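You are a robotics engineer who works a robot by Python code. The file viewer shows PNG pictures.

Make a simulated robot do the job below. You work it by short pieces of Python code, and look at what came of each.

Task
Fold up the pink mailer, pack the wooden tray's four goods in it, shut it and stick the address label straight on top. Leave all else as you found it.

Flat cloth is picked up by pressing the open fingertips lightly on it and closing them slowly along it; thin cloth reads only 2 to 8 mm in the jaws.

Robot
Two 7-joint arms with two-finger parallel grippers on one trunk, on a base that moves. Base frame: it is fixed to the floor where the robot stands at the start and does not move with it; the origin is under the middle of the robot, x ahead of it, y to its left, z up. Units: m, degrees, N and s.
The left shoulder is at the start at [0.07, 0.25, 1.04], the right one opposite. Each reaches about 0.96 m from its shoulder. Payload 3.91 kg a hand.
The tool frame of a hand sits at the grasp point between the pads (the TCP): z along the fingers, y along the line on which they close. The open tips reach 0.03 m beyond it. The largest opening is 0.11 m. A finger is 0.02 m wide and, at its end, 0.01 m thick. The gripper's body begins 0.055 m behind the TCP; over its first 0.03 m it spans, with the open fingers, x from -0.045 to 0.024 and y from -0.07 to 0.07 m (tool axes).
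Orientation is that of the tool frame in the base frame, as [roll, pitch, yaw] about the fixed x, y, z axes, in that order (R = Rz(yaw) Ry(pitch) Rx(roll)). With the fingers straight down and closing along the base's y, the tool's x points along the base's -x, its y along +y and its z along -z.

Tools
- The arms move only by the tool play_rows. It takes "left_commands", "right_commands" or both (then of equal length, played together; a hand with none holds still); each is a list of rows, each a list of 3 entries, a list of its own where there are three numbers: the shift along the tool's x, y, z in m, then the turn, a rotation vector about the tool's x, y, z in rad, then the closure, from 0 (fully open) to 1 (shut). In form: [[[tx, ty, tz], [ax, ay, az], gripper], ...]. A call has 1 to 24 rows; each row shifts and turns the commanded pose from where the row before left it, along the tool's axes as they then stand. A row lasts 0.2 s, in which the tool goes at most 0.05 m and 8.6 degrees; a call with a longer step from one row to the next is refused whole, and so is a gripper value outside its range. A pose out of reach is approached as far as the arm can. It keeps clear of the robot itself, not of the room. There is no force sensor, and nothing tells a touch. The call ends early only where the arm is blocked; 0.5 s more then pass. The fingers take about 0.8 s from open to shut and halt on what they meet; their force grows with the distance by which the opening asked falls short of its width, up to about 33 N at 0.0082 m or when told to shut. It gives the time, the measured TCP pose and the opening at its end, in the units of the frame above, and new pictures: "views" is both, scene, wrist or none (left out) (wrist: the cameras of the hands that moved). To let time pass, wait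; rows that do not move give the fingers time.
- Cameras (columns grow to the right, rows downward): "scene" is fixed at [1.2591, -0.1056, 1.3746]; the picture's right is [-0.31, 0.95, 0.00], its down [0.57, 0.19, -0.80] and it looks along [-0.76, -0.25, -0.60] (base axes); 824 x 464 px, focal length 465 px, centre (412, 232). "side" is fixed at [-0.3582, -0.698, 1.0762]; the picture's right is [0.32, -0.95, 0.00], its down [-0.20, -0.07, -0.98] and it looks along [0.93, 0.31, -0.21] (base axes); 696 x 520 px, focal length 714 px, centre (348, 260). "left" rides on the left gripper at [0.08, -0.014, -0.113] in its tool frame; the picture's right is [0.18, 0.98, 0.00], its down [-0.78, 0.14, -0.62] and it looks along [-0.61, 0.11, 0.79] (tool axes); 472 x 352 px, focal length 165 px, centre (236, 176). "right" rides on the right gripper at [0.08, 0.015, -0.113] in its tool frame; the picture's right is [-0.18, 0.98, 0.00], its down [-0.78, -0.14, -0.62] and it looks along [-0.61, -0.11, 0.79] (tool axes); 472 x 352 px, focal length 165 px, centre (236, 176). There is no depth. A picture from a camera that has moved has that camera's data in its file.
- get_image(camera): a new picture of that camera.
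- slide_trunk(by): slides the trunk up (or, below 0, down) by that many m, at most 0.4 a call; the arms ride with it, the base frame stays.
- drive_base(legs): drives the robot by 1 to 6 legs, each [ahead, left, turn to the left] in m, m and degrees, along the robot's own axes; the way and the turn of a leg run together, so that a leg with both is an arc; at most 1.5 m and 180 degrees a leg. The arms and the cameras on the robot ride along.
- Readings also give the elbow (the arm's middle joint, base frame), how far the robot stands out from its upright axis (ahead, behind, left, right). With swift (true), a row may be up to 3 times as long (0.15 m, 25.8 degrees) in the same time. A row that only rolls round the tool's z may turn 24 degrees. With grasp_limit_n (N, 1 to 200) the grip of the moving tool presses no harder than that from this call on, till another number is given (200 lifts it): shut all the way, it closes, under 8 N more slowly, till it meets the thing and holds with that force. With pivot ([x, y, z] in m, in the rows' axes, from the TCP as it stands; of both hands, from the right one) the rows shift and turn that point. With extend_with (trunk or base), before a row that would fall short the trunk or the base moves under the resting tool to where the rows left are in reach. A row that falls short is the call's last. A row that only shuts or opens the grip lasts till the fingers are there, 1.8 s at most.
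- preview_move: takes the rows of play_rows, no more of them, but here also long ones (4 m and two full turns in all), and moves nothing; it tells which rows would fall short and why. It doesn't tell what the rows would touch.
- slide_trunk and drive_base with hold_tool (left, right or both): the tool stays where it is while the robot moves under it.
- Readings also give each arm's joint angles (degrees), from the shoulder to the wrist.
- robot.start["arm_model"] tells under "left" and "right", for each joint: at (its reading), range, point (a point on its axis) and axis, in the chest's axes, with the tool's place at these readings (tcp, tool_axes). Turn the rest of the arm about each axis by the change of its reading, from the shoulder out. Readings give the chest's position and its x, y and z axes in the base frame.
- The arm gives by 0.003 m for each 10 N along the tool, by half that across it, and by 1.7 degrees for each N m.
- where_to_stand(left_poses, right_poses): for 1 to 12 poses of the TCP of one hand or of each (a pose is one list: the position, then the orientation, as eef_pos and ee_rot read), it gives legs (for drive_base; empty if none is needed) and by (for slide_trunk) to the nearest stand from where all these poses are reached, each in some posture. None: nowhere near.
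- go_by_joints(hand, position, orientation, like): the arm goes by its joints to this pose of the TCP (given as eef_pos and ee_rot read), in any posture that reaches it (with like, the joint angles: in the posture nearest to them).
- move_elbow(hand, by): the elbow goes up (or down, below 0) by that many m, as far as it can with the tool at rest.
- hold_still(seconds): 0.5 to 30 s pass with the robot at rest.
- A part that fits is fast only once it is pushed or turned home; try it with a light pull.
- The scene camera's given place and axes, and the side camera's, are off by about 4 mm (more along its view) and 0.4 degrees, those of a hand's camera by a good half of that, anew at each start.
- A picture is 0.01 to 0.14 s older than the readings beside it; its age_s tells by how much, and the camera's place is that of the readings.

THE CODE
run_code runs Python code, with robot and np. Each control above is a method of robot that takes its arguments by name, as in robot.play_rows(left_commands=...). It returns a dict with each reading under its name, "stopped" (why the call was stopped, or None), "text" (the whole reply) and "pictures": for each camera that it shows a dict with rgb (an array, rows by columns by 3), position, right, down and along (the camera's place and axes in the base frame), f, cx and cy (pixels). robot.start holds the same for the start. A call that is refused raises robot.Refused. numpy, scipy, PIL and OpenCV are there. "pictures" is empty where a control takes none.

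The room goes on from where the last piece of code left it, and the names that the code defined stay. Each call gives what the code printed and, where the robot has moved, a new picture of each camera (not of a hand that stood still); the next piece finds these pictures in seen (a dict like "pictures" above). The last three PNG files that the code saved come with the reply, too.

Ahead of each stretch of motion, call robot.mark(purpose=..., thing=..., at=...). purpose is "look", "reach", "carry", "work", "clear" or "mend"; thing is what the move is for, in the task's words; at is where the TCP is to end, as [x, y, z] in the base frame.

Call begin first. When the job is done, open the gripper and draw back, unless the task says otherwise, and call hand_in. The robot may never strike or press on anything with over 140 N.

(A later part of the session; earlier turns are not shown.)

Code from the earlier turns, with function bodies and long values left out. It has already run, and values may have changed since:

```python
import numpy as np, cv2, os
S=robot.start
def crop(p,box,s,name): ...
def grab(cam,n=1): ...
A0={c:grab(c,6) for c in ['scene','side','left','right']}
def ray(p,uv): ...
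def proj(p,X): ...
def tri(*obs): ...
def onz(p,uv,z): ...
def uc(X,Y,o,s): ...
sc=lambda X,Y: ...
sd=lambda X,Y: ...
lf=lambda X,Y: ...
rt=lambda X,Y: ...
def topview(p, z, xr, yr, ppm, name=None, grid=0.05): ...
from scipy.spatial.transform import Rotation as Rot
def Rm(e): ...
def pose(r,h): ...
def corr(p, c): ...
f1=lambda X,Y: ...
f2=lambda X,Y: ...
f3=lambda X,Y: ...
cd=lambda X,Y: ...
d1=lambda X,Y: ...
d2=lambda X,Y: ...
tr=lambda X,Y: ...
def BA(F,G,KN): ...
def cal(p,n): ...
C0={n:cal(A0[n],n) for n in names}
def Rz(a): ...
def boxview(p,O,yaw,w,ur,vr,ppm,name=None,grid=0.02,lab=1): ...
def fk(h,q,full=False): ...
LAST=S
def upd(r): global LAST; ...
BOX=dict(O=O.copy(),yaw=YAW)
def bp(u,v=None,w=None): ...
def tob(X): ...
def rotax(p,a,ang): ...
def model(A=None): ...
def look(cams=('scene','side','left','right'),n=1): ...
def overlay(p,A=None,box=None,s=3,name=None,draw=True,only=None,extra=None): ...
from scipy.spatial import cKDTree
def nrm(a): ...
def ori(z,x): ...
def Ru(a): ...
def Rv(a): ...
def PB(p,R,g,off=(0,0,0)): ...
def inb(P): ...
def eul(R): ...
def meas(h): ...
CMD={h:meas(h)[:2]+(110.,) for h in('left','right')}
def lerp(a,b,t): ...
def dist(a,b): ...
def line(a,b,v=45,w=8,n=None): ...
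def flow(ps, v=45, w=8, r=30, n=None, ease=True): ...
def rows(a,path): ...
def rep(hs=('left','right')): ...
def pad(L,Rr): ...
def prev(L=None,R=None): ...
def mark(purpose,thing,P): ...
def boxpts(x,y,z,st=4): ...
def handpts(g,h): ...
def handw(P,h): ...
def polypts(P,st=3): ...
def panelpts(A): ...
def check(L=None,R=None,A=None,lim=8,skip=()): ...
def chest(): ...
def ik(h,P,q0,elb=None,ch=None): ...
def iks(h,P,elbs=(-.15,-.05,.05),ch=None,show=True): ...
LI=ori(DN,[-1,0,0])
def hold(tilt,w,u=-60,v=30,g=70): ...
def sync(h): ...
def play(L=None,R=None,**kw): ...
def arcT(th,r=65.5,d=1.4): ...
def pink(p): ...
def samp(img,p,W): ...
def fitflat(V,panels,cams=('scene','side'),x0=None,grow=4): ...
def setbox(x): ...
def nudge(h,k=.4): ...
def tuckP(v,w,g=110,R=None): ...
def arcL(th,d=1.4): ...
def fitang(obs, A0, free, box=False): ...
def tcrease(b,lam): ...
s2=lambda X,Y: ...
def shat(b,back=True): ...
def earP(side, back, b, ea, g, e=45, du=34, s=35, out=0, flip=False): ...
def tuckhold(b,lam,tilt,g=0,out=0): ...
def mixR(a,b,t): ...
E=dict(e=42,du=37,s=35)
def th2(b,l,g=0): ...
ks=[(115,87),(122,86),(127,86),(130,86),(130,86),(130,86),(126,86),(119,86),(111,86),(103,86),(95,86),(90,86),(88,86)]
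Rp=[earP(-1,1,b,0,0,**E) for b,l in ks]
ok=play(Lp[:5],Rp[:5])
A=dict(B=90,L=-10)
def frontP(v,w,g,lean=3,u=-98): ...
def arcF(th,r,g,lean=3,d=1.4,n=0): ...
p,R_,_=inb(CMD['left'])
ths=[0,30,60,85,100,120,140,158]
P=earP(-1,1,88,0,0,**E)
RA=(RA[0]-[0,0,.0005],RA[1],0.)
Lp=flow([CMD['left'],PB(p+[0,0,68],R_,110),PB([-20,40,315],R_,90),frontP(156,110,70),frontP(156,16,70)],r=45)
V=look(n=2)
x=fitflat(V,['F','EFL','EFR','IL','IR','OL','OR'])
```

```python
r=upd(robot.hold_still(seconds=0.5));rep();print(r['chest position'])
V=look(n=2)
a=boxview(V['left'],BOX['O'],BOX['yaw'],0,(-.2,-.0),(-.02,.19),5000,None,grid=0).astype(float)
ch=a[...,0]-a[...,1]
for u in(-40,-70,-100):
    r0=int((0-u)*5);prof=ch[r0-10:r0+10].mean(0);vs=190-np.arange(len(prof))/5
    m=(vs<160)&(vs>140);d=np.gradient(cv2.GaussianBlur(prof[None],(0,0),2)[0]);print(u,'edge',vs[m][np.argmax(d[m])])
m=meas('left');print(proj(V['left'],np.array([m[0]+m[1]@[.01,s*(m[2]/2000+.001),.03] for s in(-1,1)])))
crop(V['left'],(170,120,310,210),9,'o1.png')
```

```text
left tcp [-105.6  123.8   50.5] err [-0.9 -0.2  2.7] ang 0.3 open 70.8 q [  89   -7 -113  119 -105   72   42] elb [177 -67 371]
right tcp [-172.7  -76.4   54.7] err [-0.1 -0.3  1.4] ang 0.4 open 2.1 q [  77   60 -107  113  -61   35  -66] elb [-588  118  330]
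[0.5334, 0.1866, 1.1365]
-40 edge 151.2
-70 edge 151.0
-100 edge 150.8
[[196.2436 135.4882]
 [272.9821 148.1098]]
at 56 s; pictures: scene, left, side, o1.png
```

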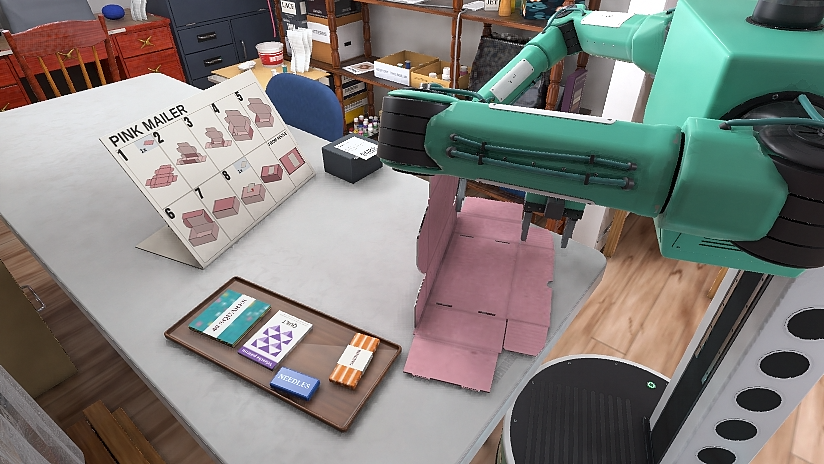

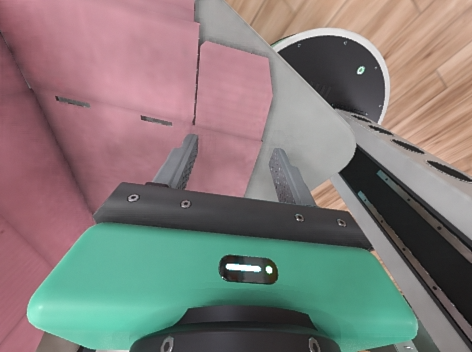

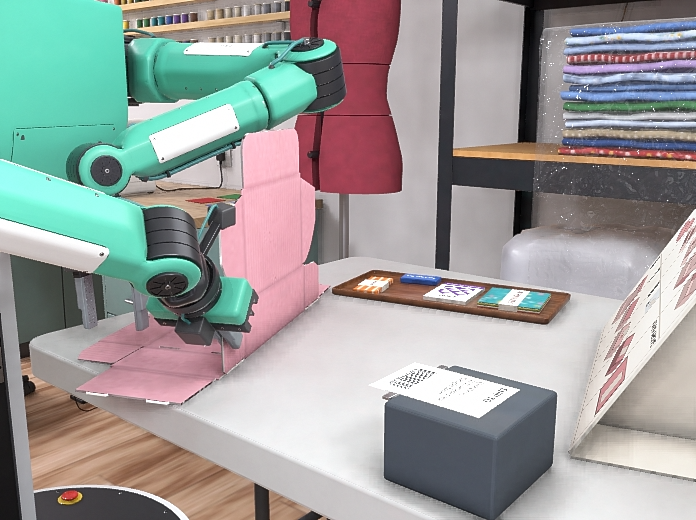

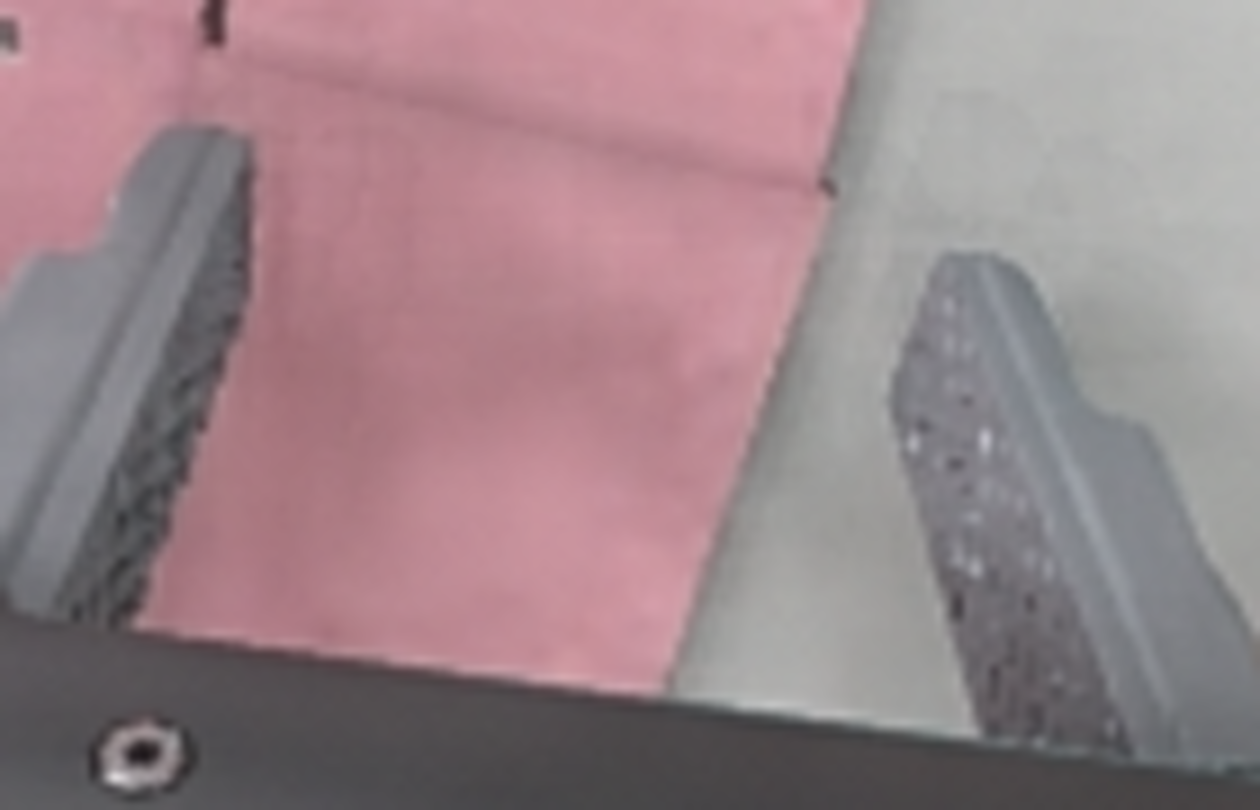

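```python
def camtool(p,r,h):
    t,R=pose(r,h);return R.T@(p['position']-t)*1000,R.T@p['along']
print(camtool(A0['left'],S,'left'),camtool(grab('left'),LAST,'left'))
print(camtool(A0['right'],S,'right'),camtool(grab('right'),LAST,'right'))
print(LAST['left_ee_rot'],LAST['left_eef_pos'])
```

```text
(array([  81.824 ,  -15.2607, -112.7842]), array([-0.6063,  0.1084,  0.7879])) (array([  82.6494,  -13.9681, -113.1382]), array([-0.6046,  0.1113,  0.7887]))
(array([  80.3985,   16.2983, -113.6316]), array([-0.605 , -0.1102,  0.7886])) (array([  80.6095,   15.9133, -112.8702]), array([-0.6069, -0.1104,  0.7871]))
[-177.1, 0.0, -175.7] [0.4427, -0.0887, 0.803]
at 56 s; pictures: none, as the robot has not moved
```

```python
def camM(p): return np.stack([p['right'],p['down'],p['along']],1)
CT={};NOM={'left':[],'right':[]}
for h in('left','right'):
    t,R=pose(S,h);CT[h]=(R.T@(C0[h]['position']-t),R.T@camM(C0[h]));NOM[h].append(R.T@(A0[h]['position']-t))
_seen_t={}
def look(cams=('scene','side','left','right'),n=1):
    out={}
    for c in cams:
        p=grab(c,n)
        if c in CT:
            t,R=pose(LAST,c)
            if _seen_t.get(c)!=LAST['time']: NOM[c].append(R.T@(p['position']-t));_seen_t[c]=LAST['time']
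            q=cal(p,c);R2=camM(q)@CT[c][1].T
            Rm_=R@Rot.from_rotvec(.5*Rot.from_matrix(R.T@R2).as_rotvec()).as_matrix()
            t2=p['position']-Rm_@np.mean(NOM[c],0);tm=(t+t2)/2
            q['position']=tm+Rm_@CT[c][0];q['right'],q['down'],q['along']=(Rm_@CT[c][1]).T;q['tcp']=(tm,Rm_);out[c]=q
        else: out[c]=cal(p,c)
    return out
V=look(n=1)
nudge('left',.9)
def arcF(th,r,g,lean=3,d=1.4,n=0): 
    t=np.radians(th);return frontP(75.5+r*np.cos(t)+n*np.sin(t),-1.3+r*np.sin(t)-d-n*np.cos(t),g,lean,u=-102)
fp=lambda v,w:frontP(v,w,70,u=-102)
Lp=line(CMD['left'],fp(153,-3.2),n=3)+[fp(150,-3.2),fp(147.3,-3.2),fp(147.2,-2)]+[arcF(t,71.6-t/50,70) for t in(3,7,13,20,28,35,40)]
mark('work','pink mailer (raise the front wall)',Lp[-1])
play(Lp,grasp_limit_n=200);rep(['right'])
V=look(n=1)
overlay(V['side'],dict(B=90,L=1,F=40),box=(30,220,330,410),s=4,name='o1.png');
```

```text
left tcp [-101.4  101.4   72.7] err [ 0.6  5.  -1.9] ang 1.0 open 72.5 q [  92   -4 -111  119 -101   72   35] elb [198 -69 389]
right tcp [-173.4  -82.    54.6] err [-0.8 -5.9  1.3] ang 1.8 open 2.3 q [  78   60 -107  114  -63   33  -65] elb [-591  118  330]
at 59 s; pictures: scene, right, left, side, o1.png
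```

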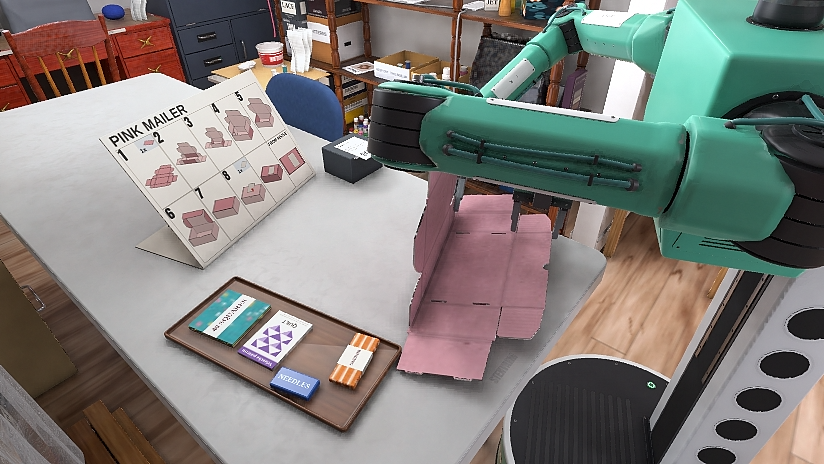

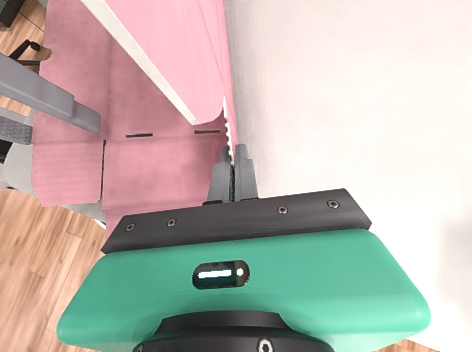

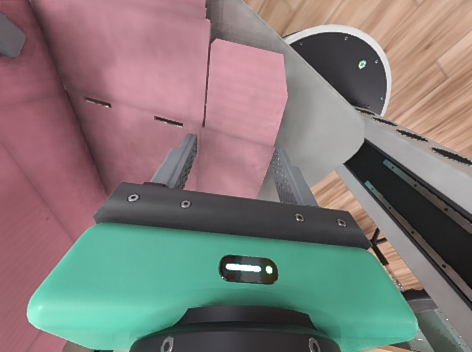

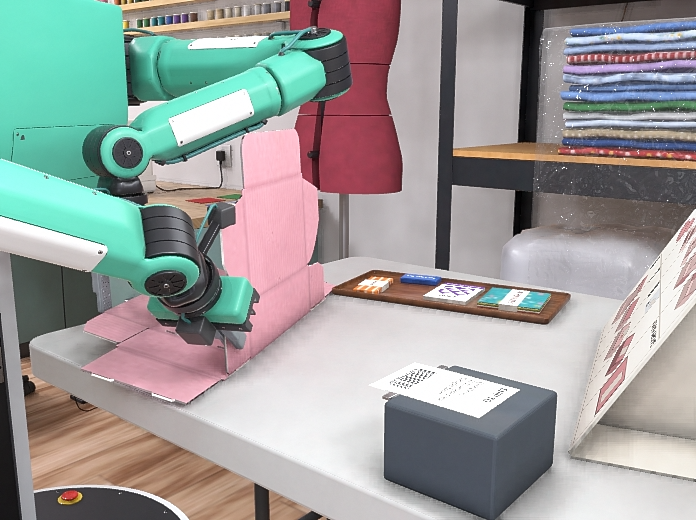

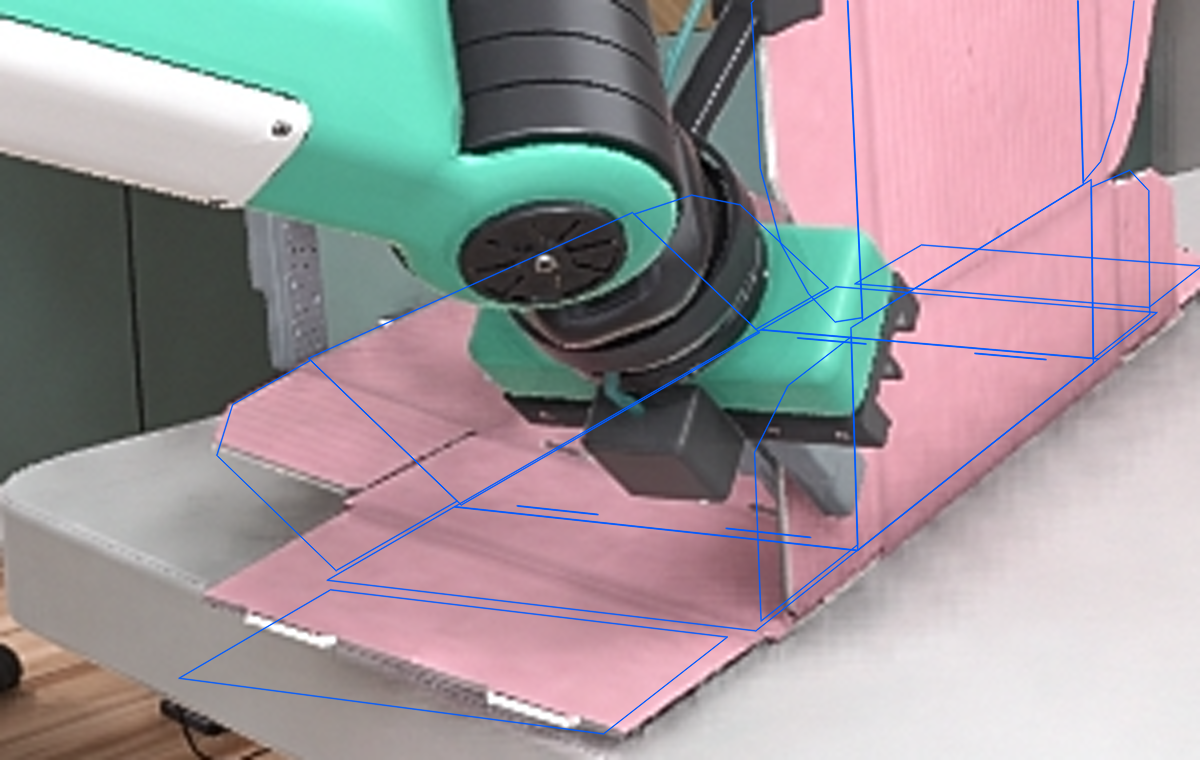

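```python
crop(V['left'],(60,20,320,200),5,'o2.png')
crop(V['scene'],(380,180,580,400),5,'o3.png')
crop(V['right'],(0,60,260,230),5,'o1.png')
```

```text
at 59 s; pictures: o2.png, o3.png, o1.png
```

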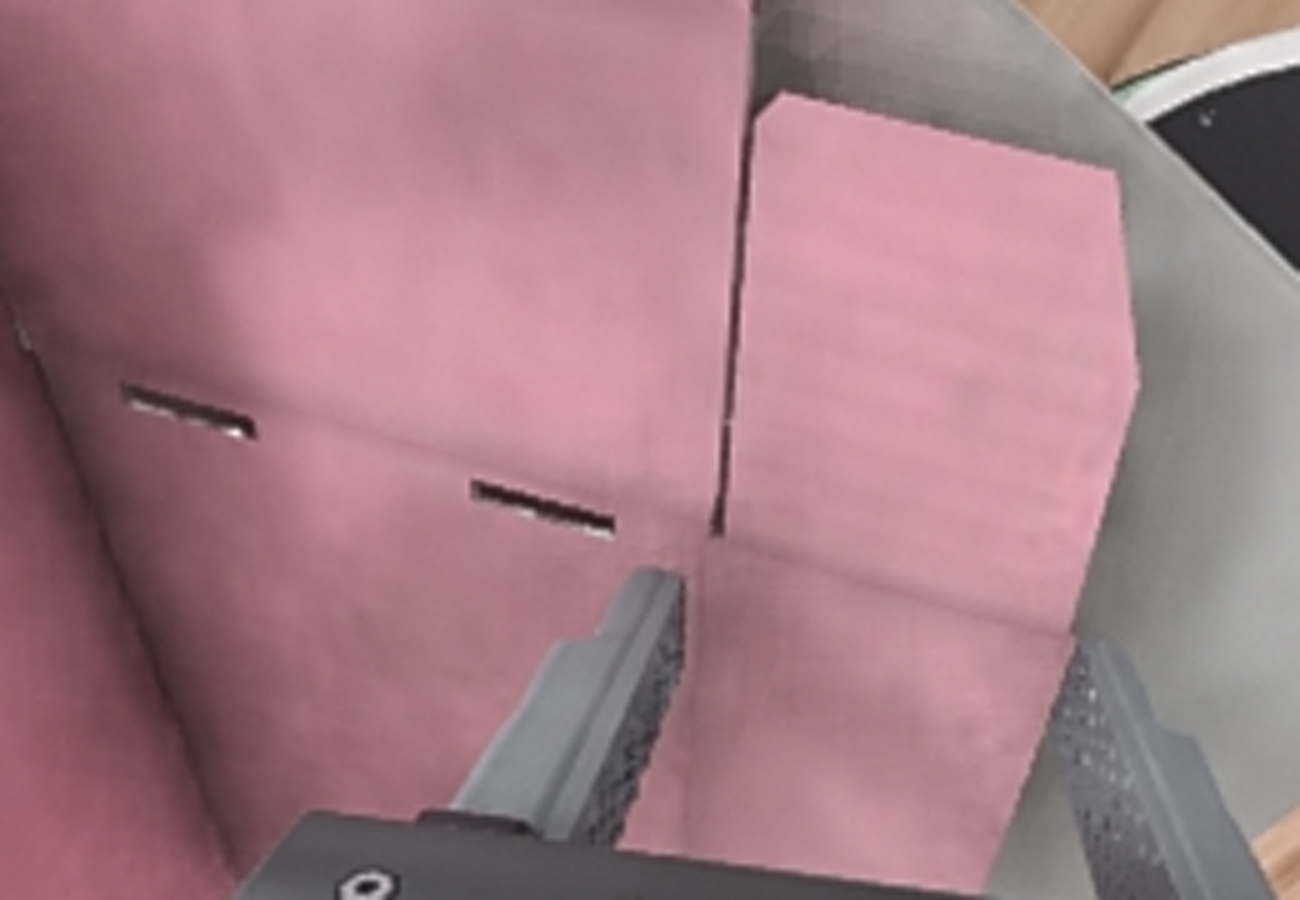

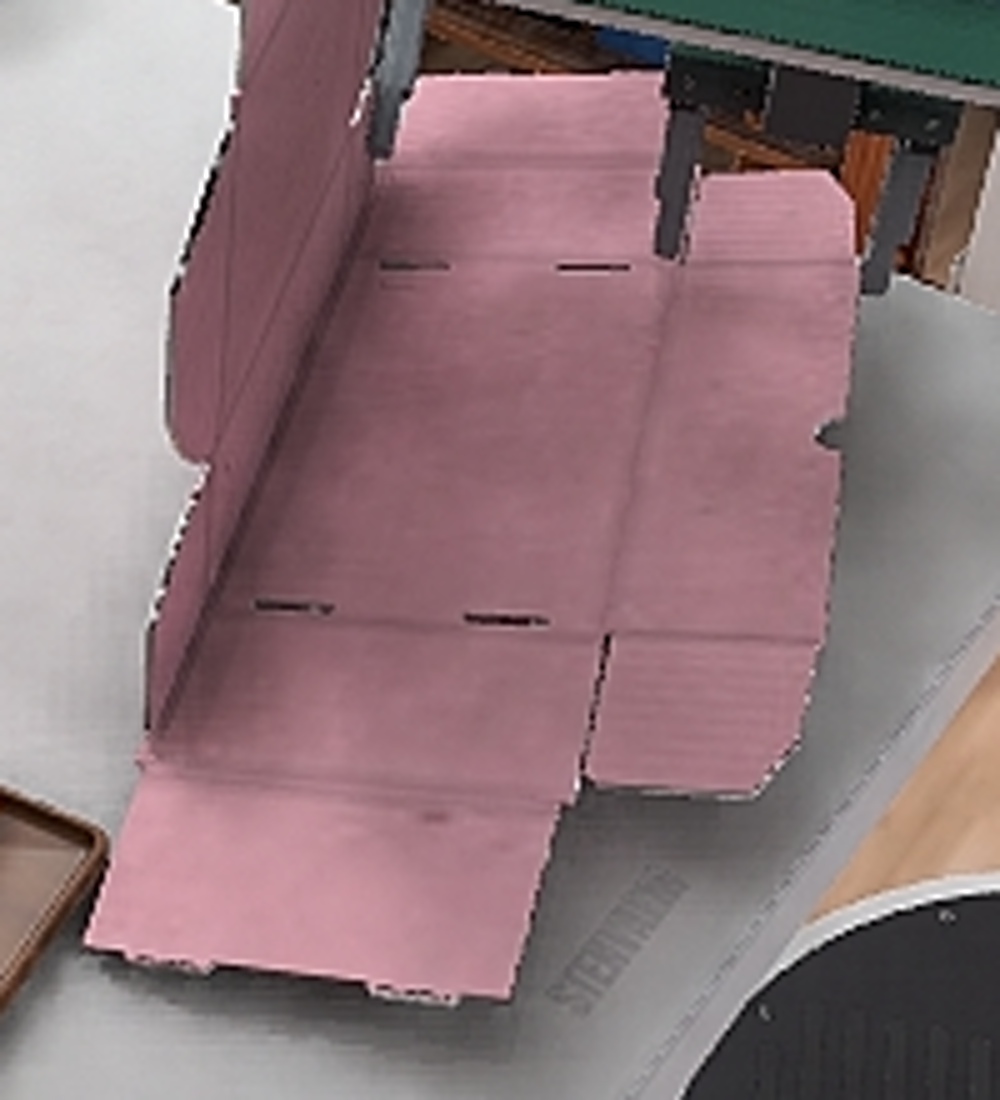

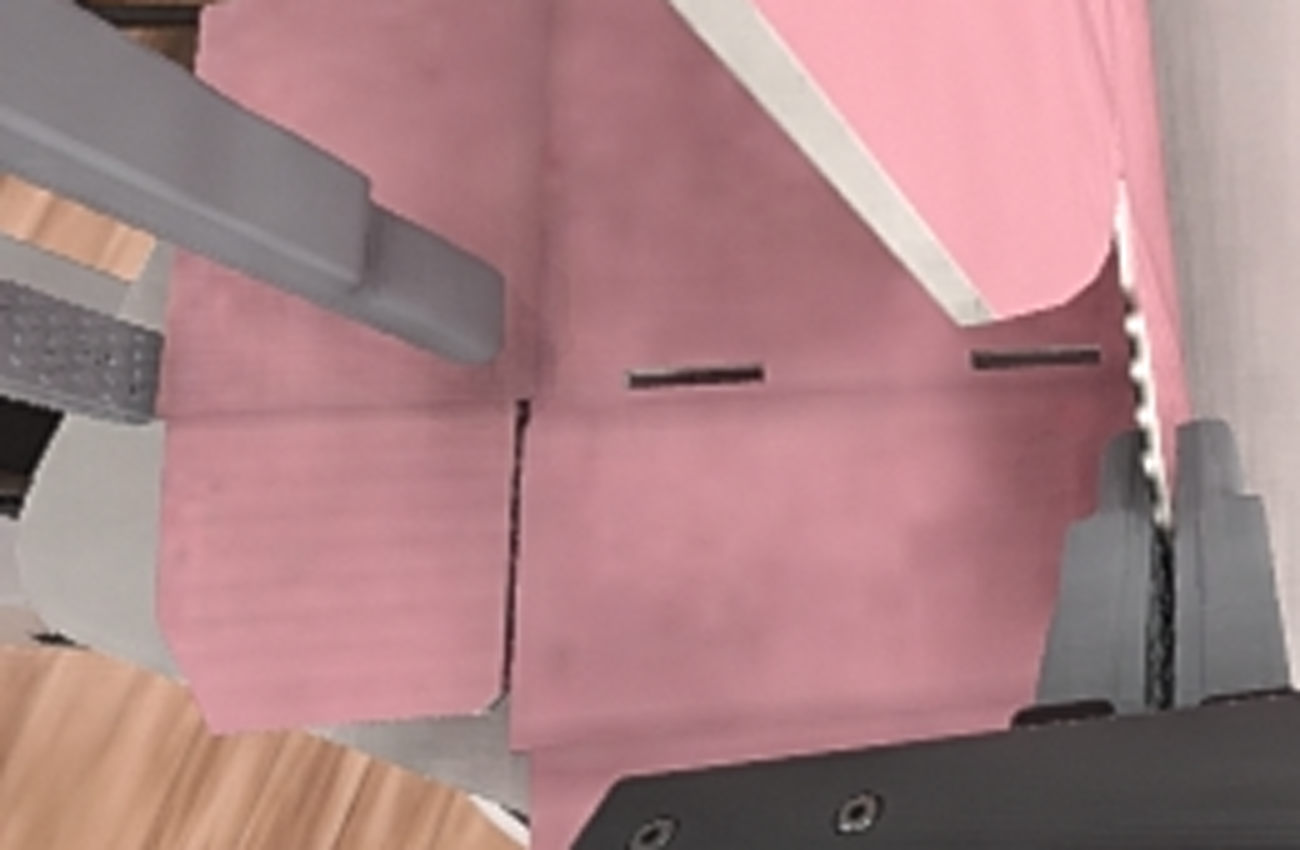

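```python
def armclear(h,P,A,dz=0,q0=None):
    c,Rc=chest();q0=np.array(LAST[h+'_joint angles']) if q0 is None else q0
    e=(Rc.T@(np.array(LAST[h+'_elbow'])-c))[2]+dz
    q,er,el=ik(h,P,q0,e);pts=[tob(c+Rc@x) for x in fk(h,q,True)[2]]
    T=cKDTree(np.vstack(list(panelpts(A).values())));t=np.linspace(0,1,20)[:,None]
    fa=pts[3]+(pts[5]-pts[3])*t;ua=pts[1]+(pts[3]-pts[1])*t
    print(h,np.round(q).astype(int),'err %.1f'%er,'elb',np.round(el).astype(int),'fore %.0f upper %.0f'%(T.query(fa)[0].min()-48,T.query(ua)[0].min()-60))
A=dict(B=90,L=1,F=35)
for ln in(3,-12,-20,-26):
    for dz in(0,.05): armclear('left',arcF(40,70.8,70,lean=ln),A,dz)
for ln in(3,15): armclear('left',arcF(158,52,40,lean=ln),A)
print(dist(CMD['left'],arcF(40,70.8,70)))
```

```text
left [  92   -4 -111  118 -101   73   34] err 0.0 elb [200 -69 388] fore 38 upper 87
left [  99   -7 -116  118  -97   64   36] err 0.0 elb [178 -62 438] fore 62 upper 115
left [  92   -1 -112  112  -85   64   19] err 0.0 elb [220 -71 389] fore 18 upper 102
left [  99   -5 -118  112  -79   55   17] err 0.0 elb [196 -65 438] fore 35 upper 124
left [  92   -1 -114  108  -74   61   10] err 0.0 elb [224 -71 389] fore 4 upper 104
left [  99   -5 -121  108  -66   53    6] err 0.0 elb [197 -65 438] fore 17 upper 124
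left [  92   -1 -116  104  -66   60    2] err 0.0 elb [223 -71 389] fore -7 upper 104
left [  99   -5 -123  104  -56   52   -3] err 0.0 elb [194 -64 438] fore 3 upper 122
left [  92    0 -114  107  -99   67   20] err 0.0 elb [224 -71 389] fore 3 upper 105
left [  92   -3 -115  112 -112   73   32] err 0.0 elb [207 -69 388] fore 19 upper 92
(np.float64(0.0), np.float64(0.0))
at 59 s; pictures: none, as the robot has not moved
```

```python
Lp=[arcF(40,70.8,70,lean=l) for l in(-2,-8,-13,-17,-19)]
mark('mend','pink mailer (press the front crease down)',Lp[-1])
play(Lp);rep(['right'])
V=look(n=1)
x=fitflat(V,['IL','IR','OL','OR']);setbox(x)
overlay(V['side'],dict(B=90,L=1,F=40),box=(30,220,330,410),s=4,name='o1.png');
overlay(V['scene'],dict(B=90,L=1,F=40),box=(370,170,590,410),s=4,name='o2.png');
```

```text
left tcp [-102.    90.9   58.4] err [-0.   4.  -1.4] ang 0.3 open 71.9 q [  84    2 -107  109  -83   70   14] elb [241 -70 338]
right tcp [-173.5  -82.1   54.4] err [-0.9 -5.9  1.1] ang 1.7 open 2.3 q [  78   60 -107  114  -62   33  -65] elb [-591  118  330]
fit ('scene', 'side') [-4.15 -6.79 -1.51] med 0.0528
at 60 s; pictures: scene, left, side, o1.png, o2.png
```

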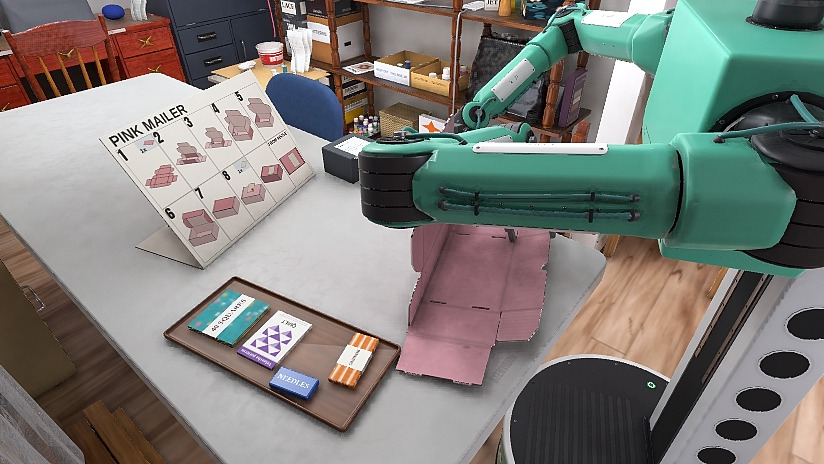

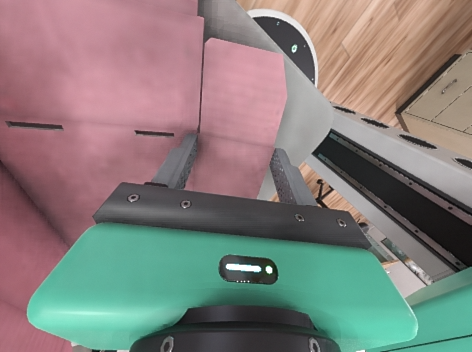

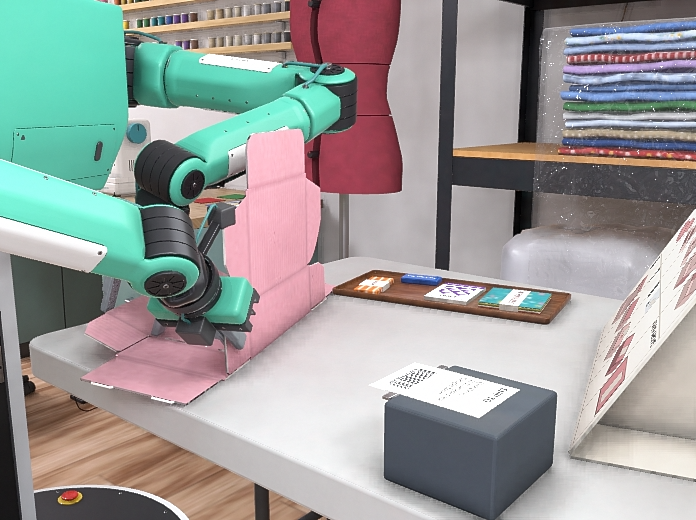

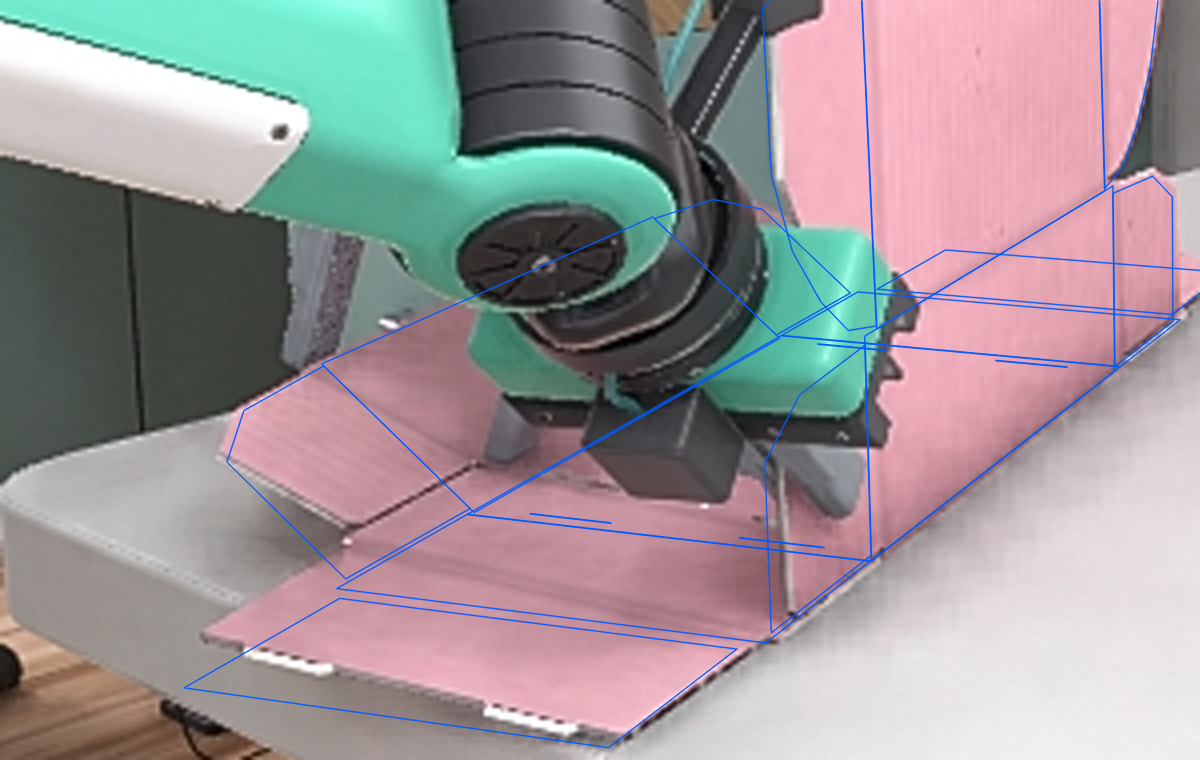

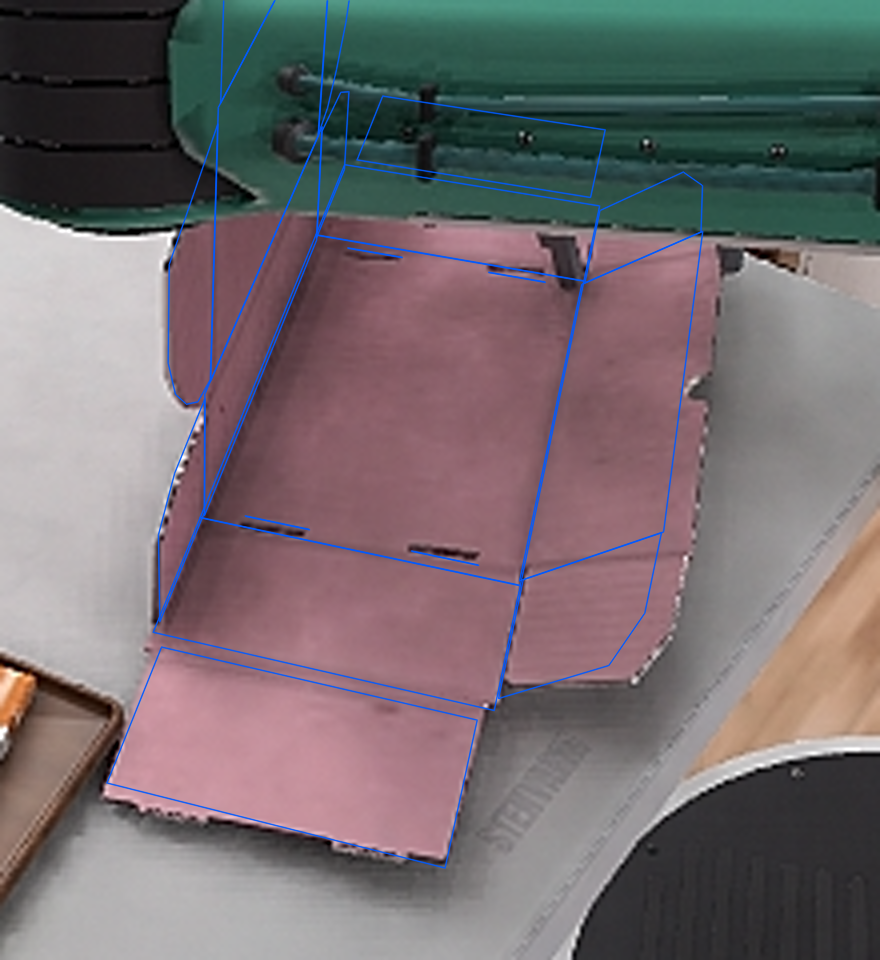

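```python
setbox([2.23,3.64,-0.61])
sync('left');sync('right')
mark('mend','pink mailer (bring the floor panel down)',RA)
play(None,line(CMD['right'],RA,n=3));rep(['left'])
V=look(n=1)
overlay(V['side'],dict(B=90,L=1,F=35),box=(30,220,330,410),s=4,name='o1.png');
overlay(V['scene'],dict(B=90,L=1,F=35),box=(370,170,590,410),s=4,name='o2.png');
```

```text
right tcp [-173.6  -79.2   54.1] err [-1.  -3.   0.8] ang 1.4 open 2.7 q [  77   60 -107  114  -62   33  -65] elb [-591  121  329]
left tcp [-101.3   91.8   57.5] err [ 0.7  1.  -0.9] ang 0.5 open 72.7 q [  84    2 -107  110  -83   70   13] elb [244 -68 334]
at 61 s; pictures: scene, right, side, o1.png, o2.png
```

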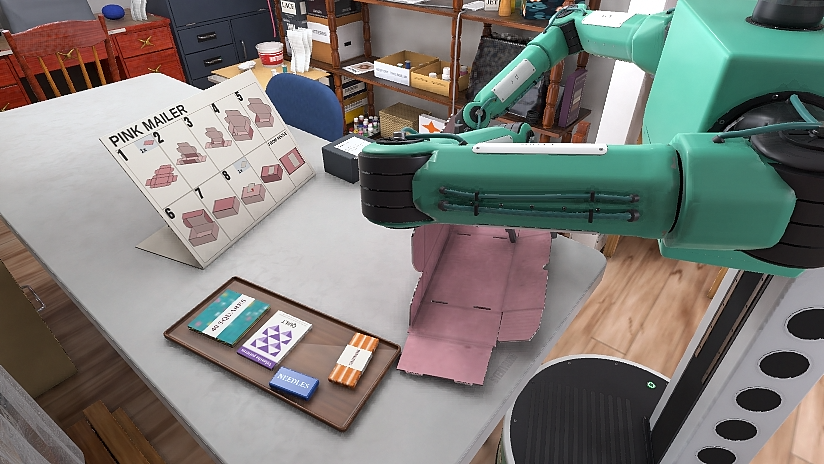

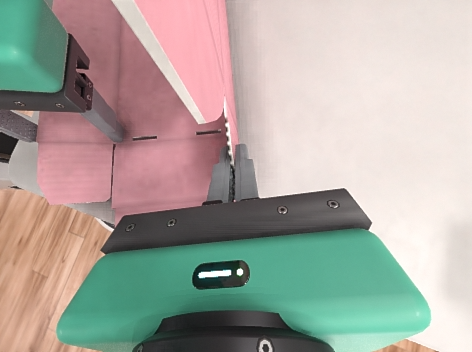

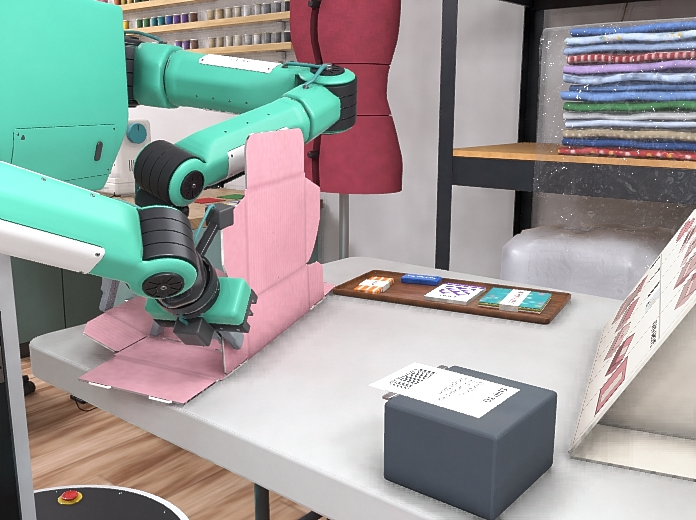

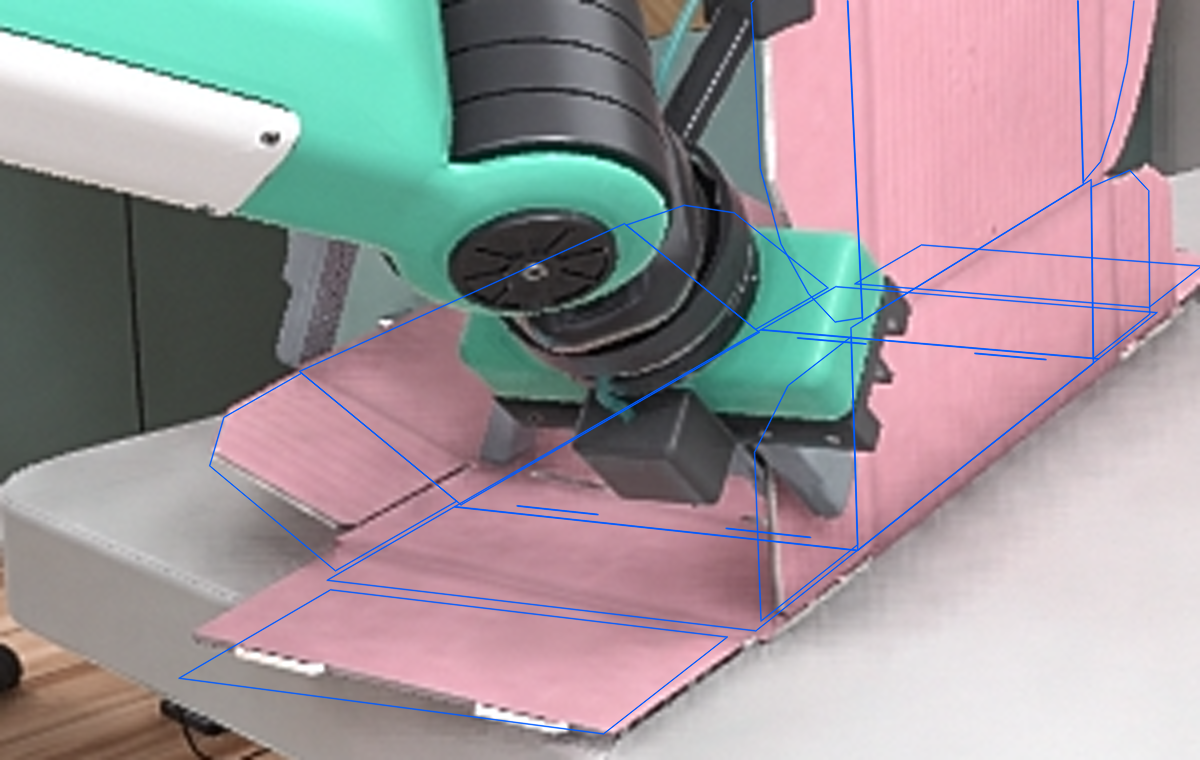

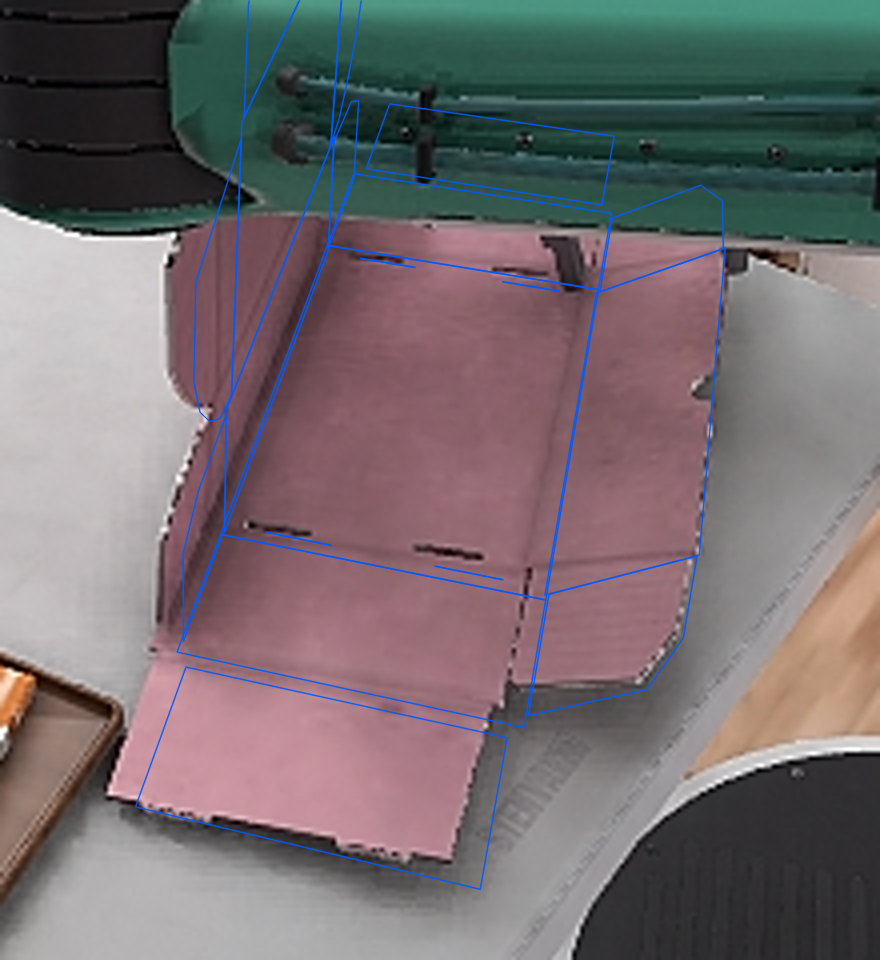

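```python
V=look(n=3)
crop(V['scene'],(380,200,580,400),6,'o1.png')
crop(V['side'],(60,280,260,410),7,'o2.png')
crop(V['left'],(0,0,320,200),4,'o3.png')
print(LAST['text'])
```

```text
time: 61.1
left_eef_pos: [0.4482, -0.1205, 0.81]
left_ee_rot: [160.3, -0.2, -178.4]
left_opening: 0.0727
left_joint angles: [83.8, 2.4, -107.4, 109.5, -82.6, 70.0, 13.4]
left_elbow: [0.7985, -0.2682, 1.0867]
right_eef_pos: [0.382, -0.294, 0.8066]
right_ee_rot: [178.6, -48.1, 4.1]
right_opening: 0.0027
right_joint angles: [77.2, 60.1, -106.8, 113.7, -62.0, 33.1, -65.3]
right_elbow: [-0.0425, -0.1093, 1.0818]
right joints allow a turn about the tool's z of: [280.0, -110.0]
trunk travel left (down, up): [-0.572, 0.368]
robot x, y, heading: [0.5353, 0.1883, -88.2]
stands out: [0.543, 0.29, 0.322, 0.668]
chest position: [0.5337, 0.1863, 1.1365]
chest axes: [[0.034, -0.9994, -0.0035], [0.9994, 0.034, 0.0016], [-0.0014, -0.0036, 1.0]]
at 61 s; pictures: o1.png, o2.png, o3.png
```

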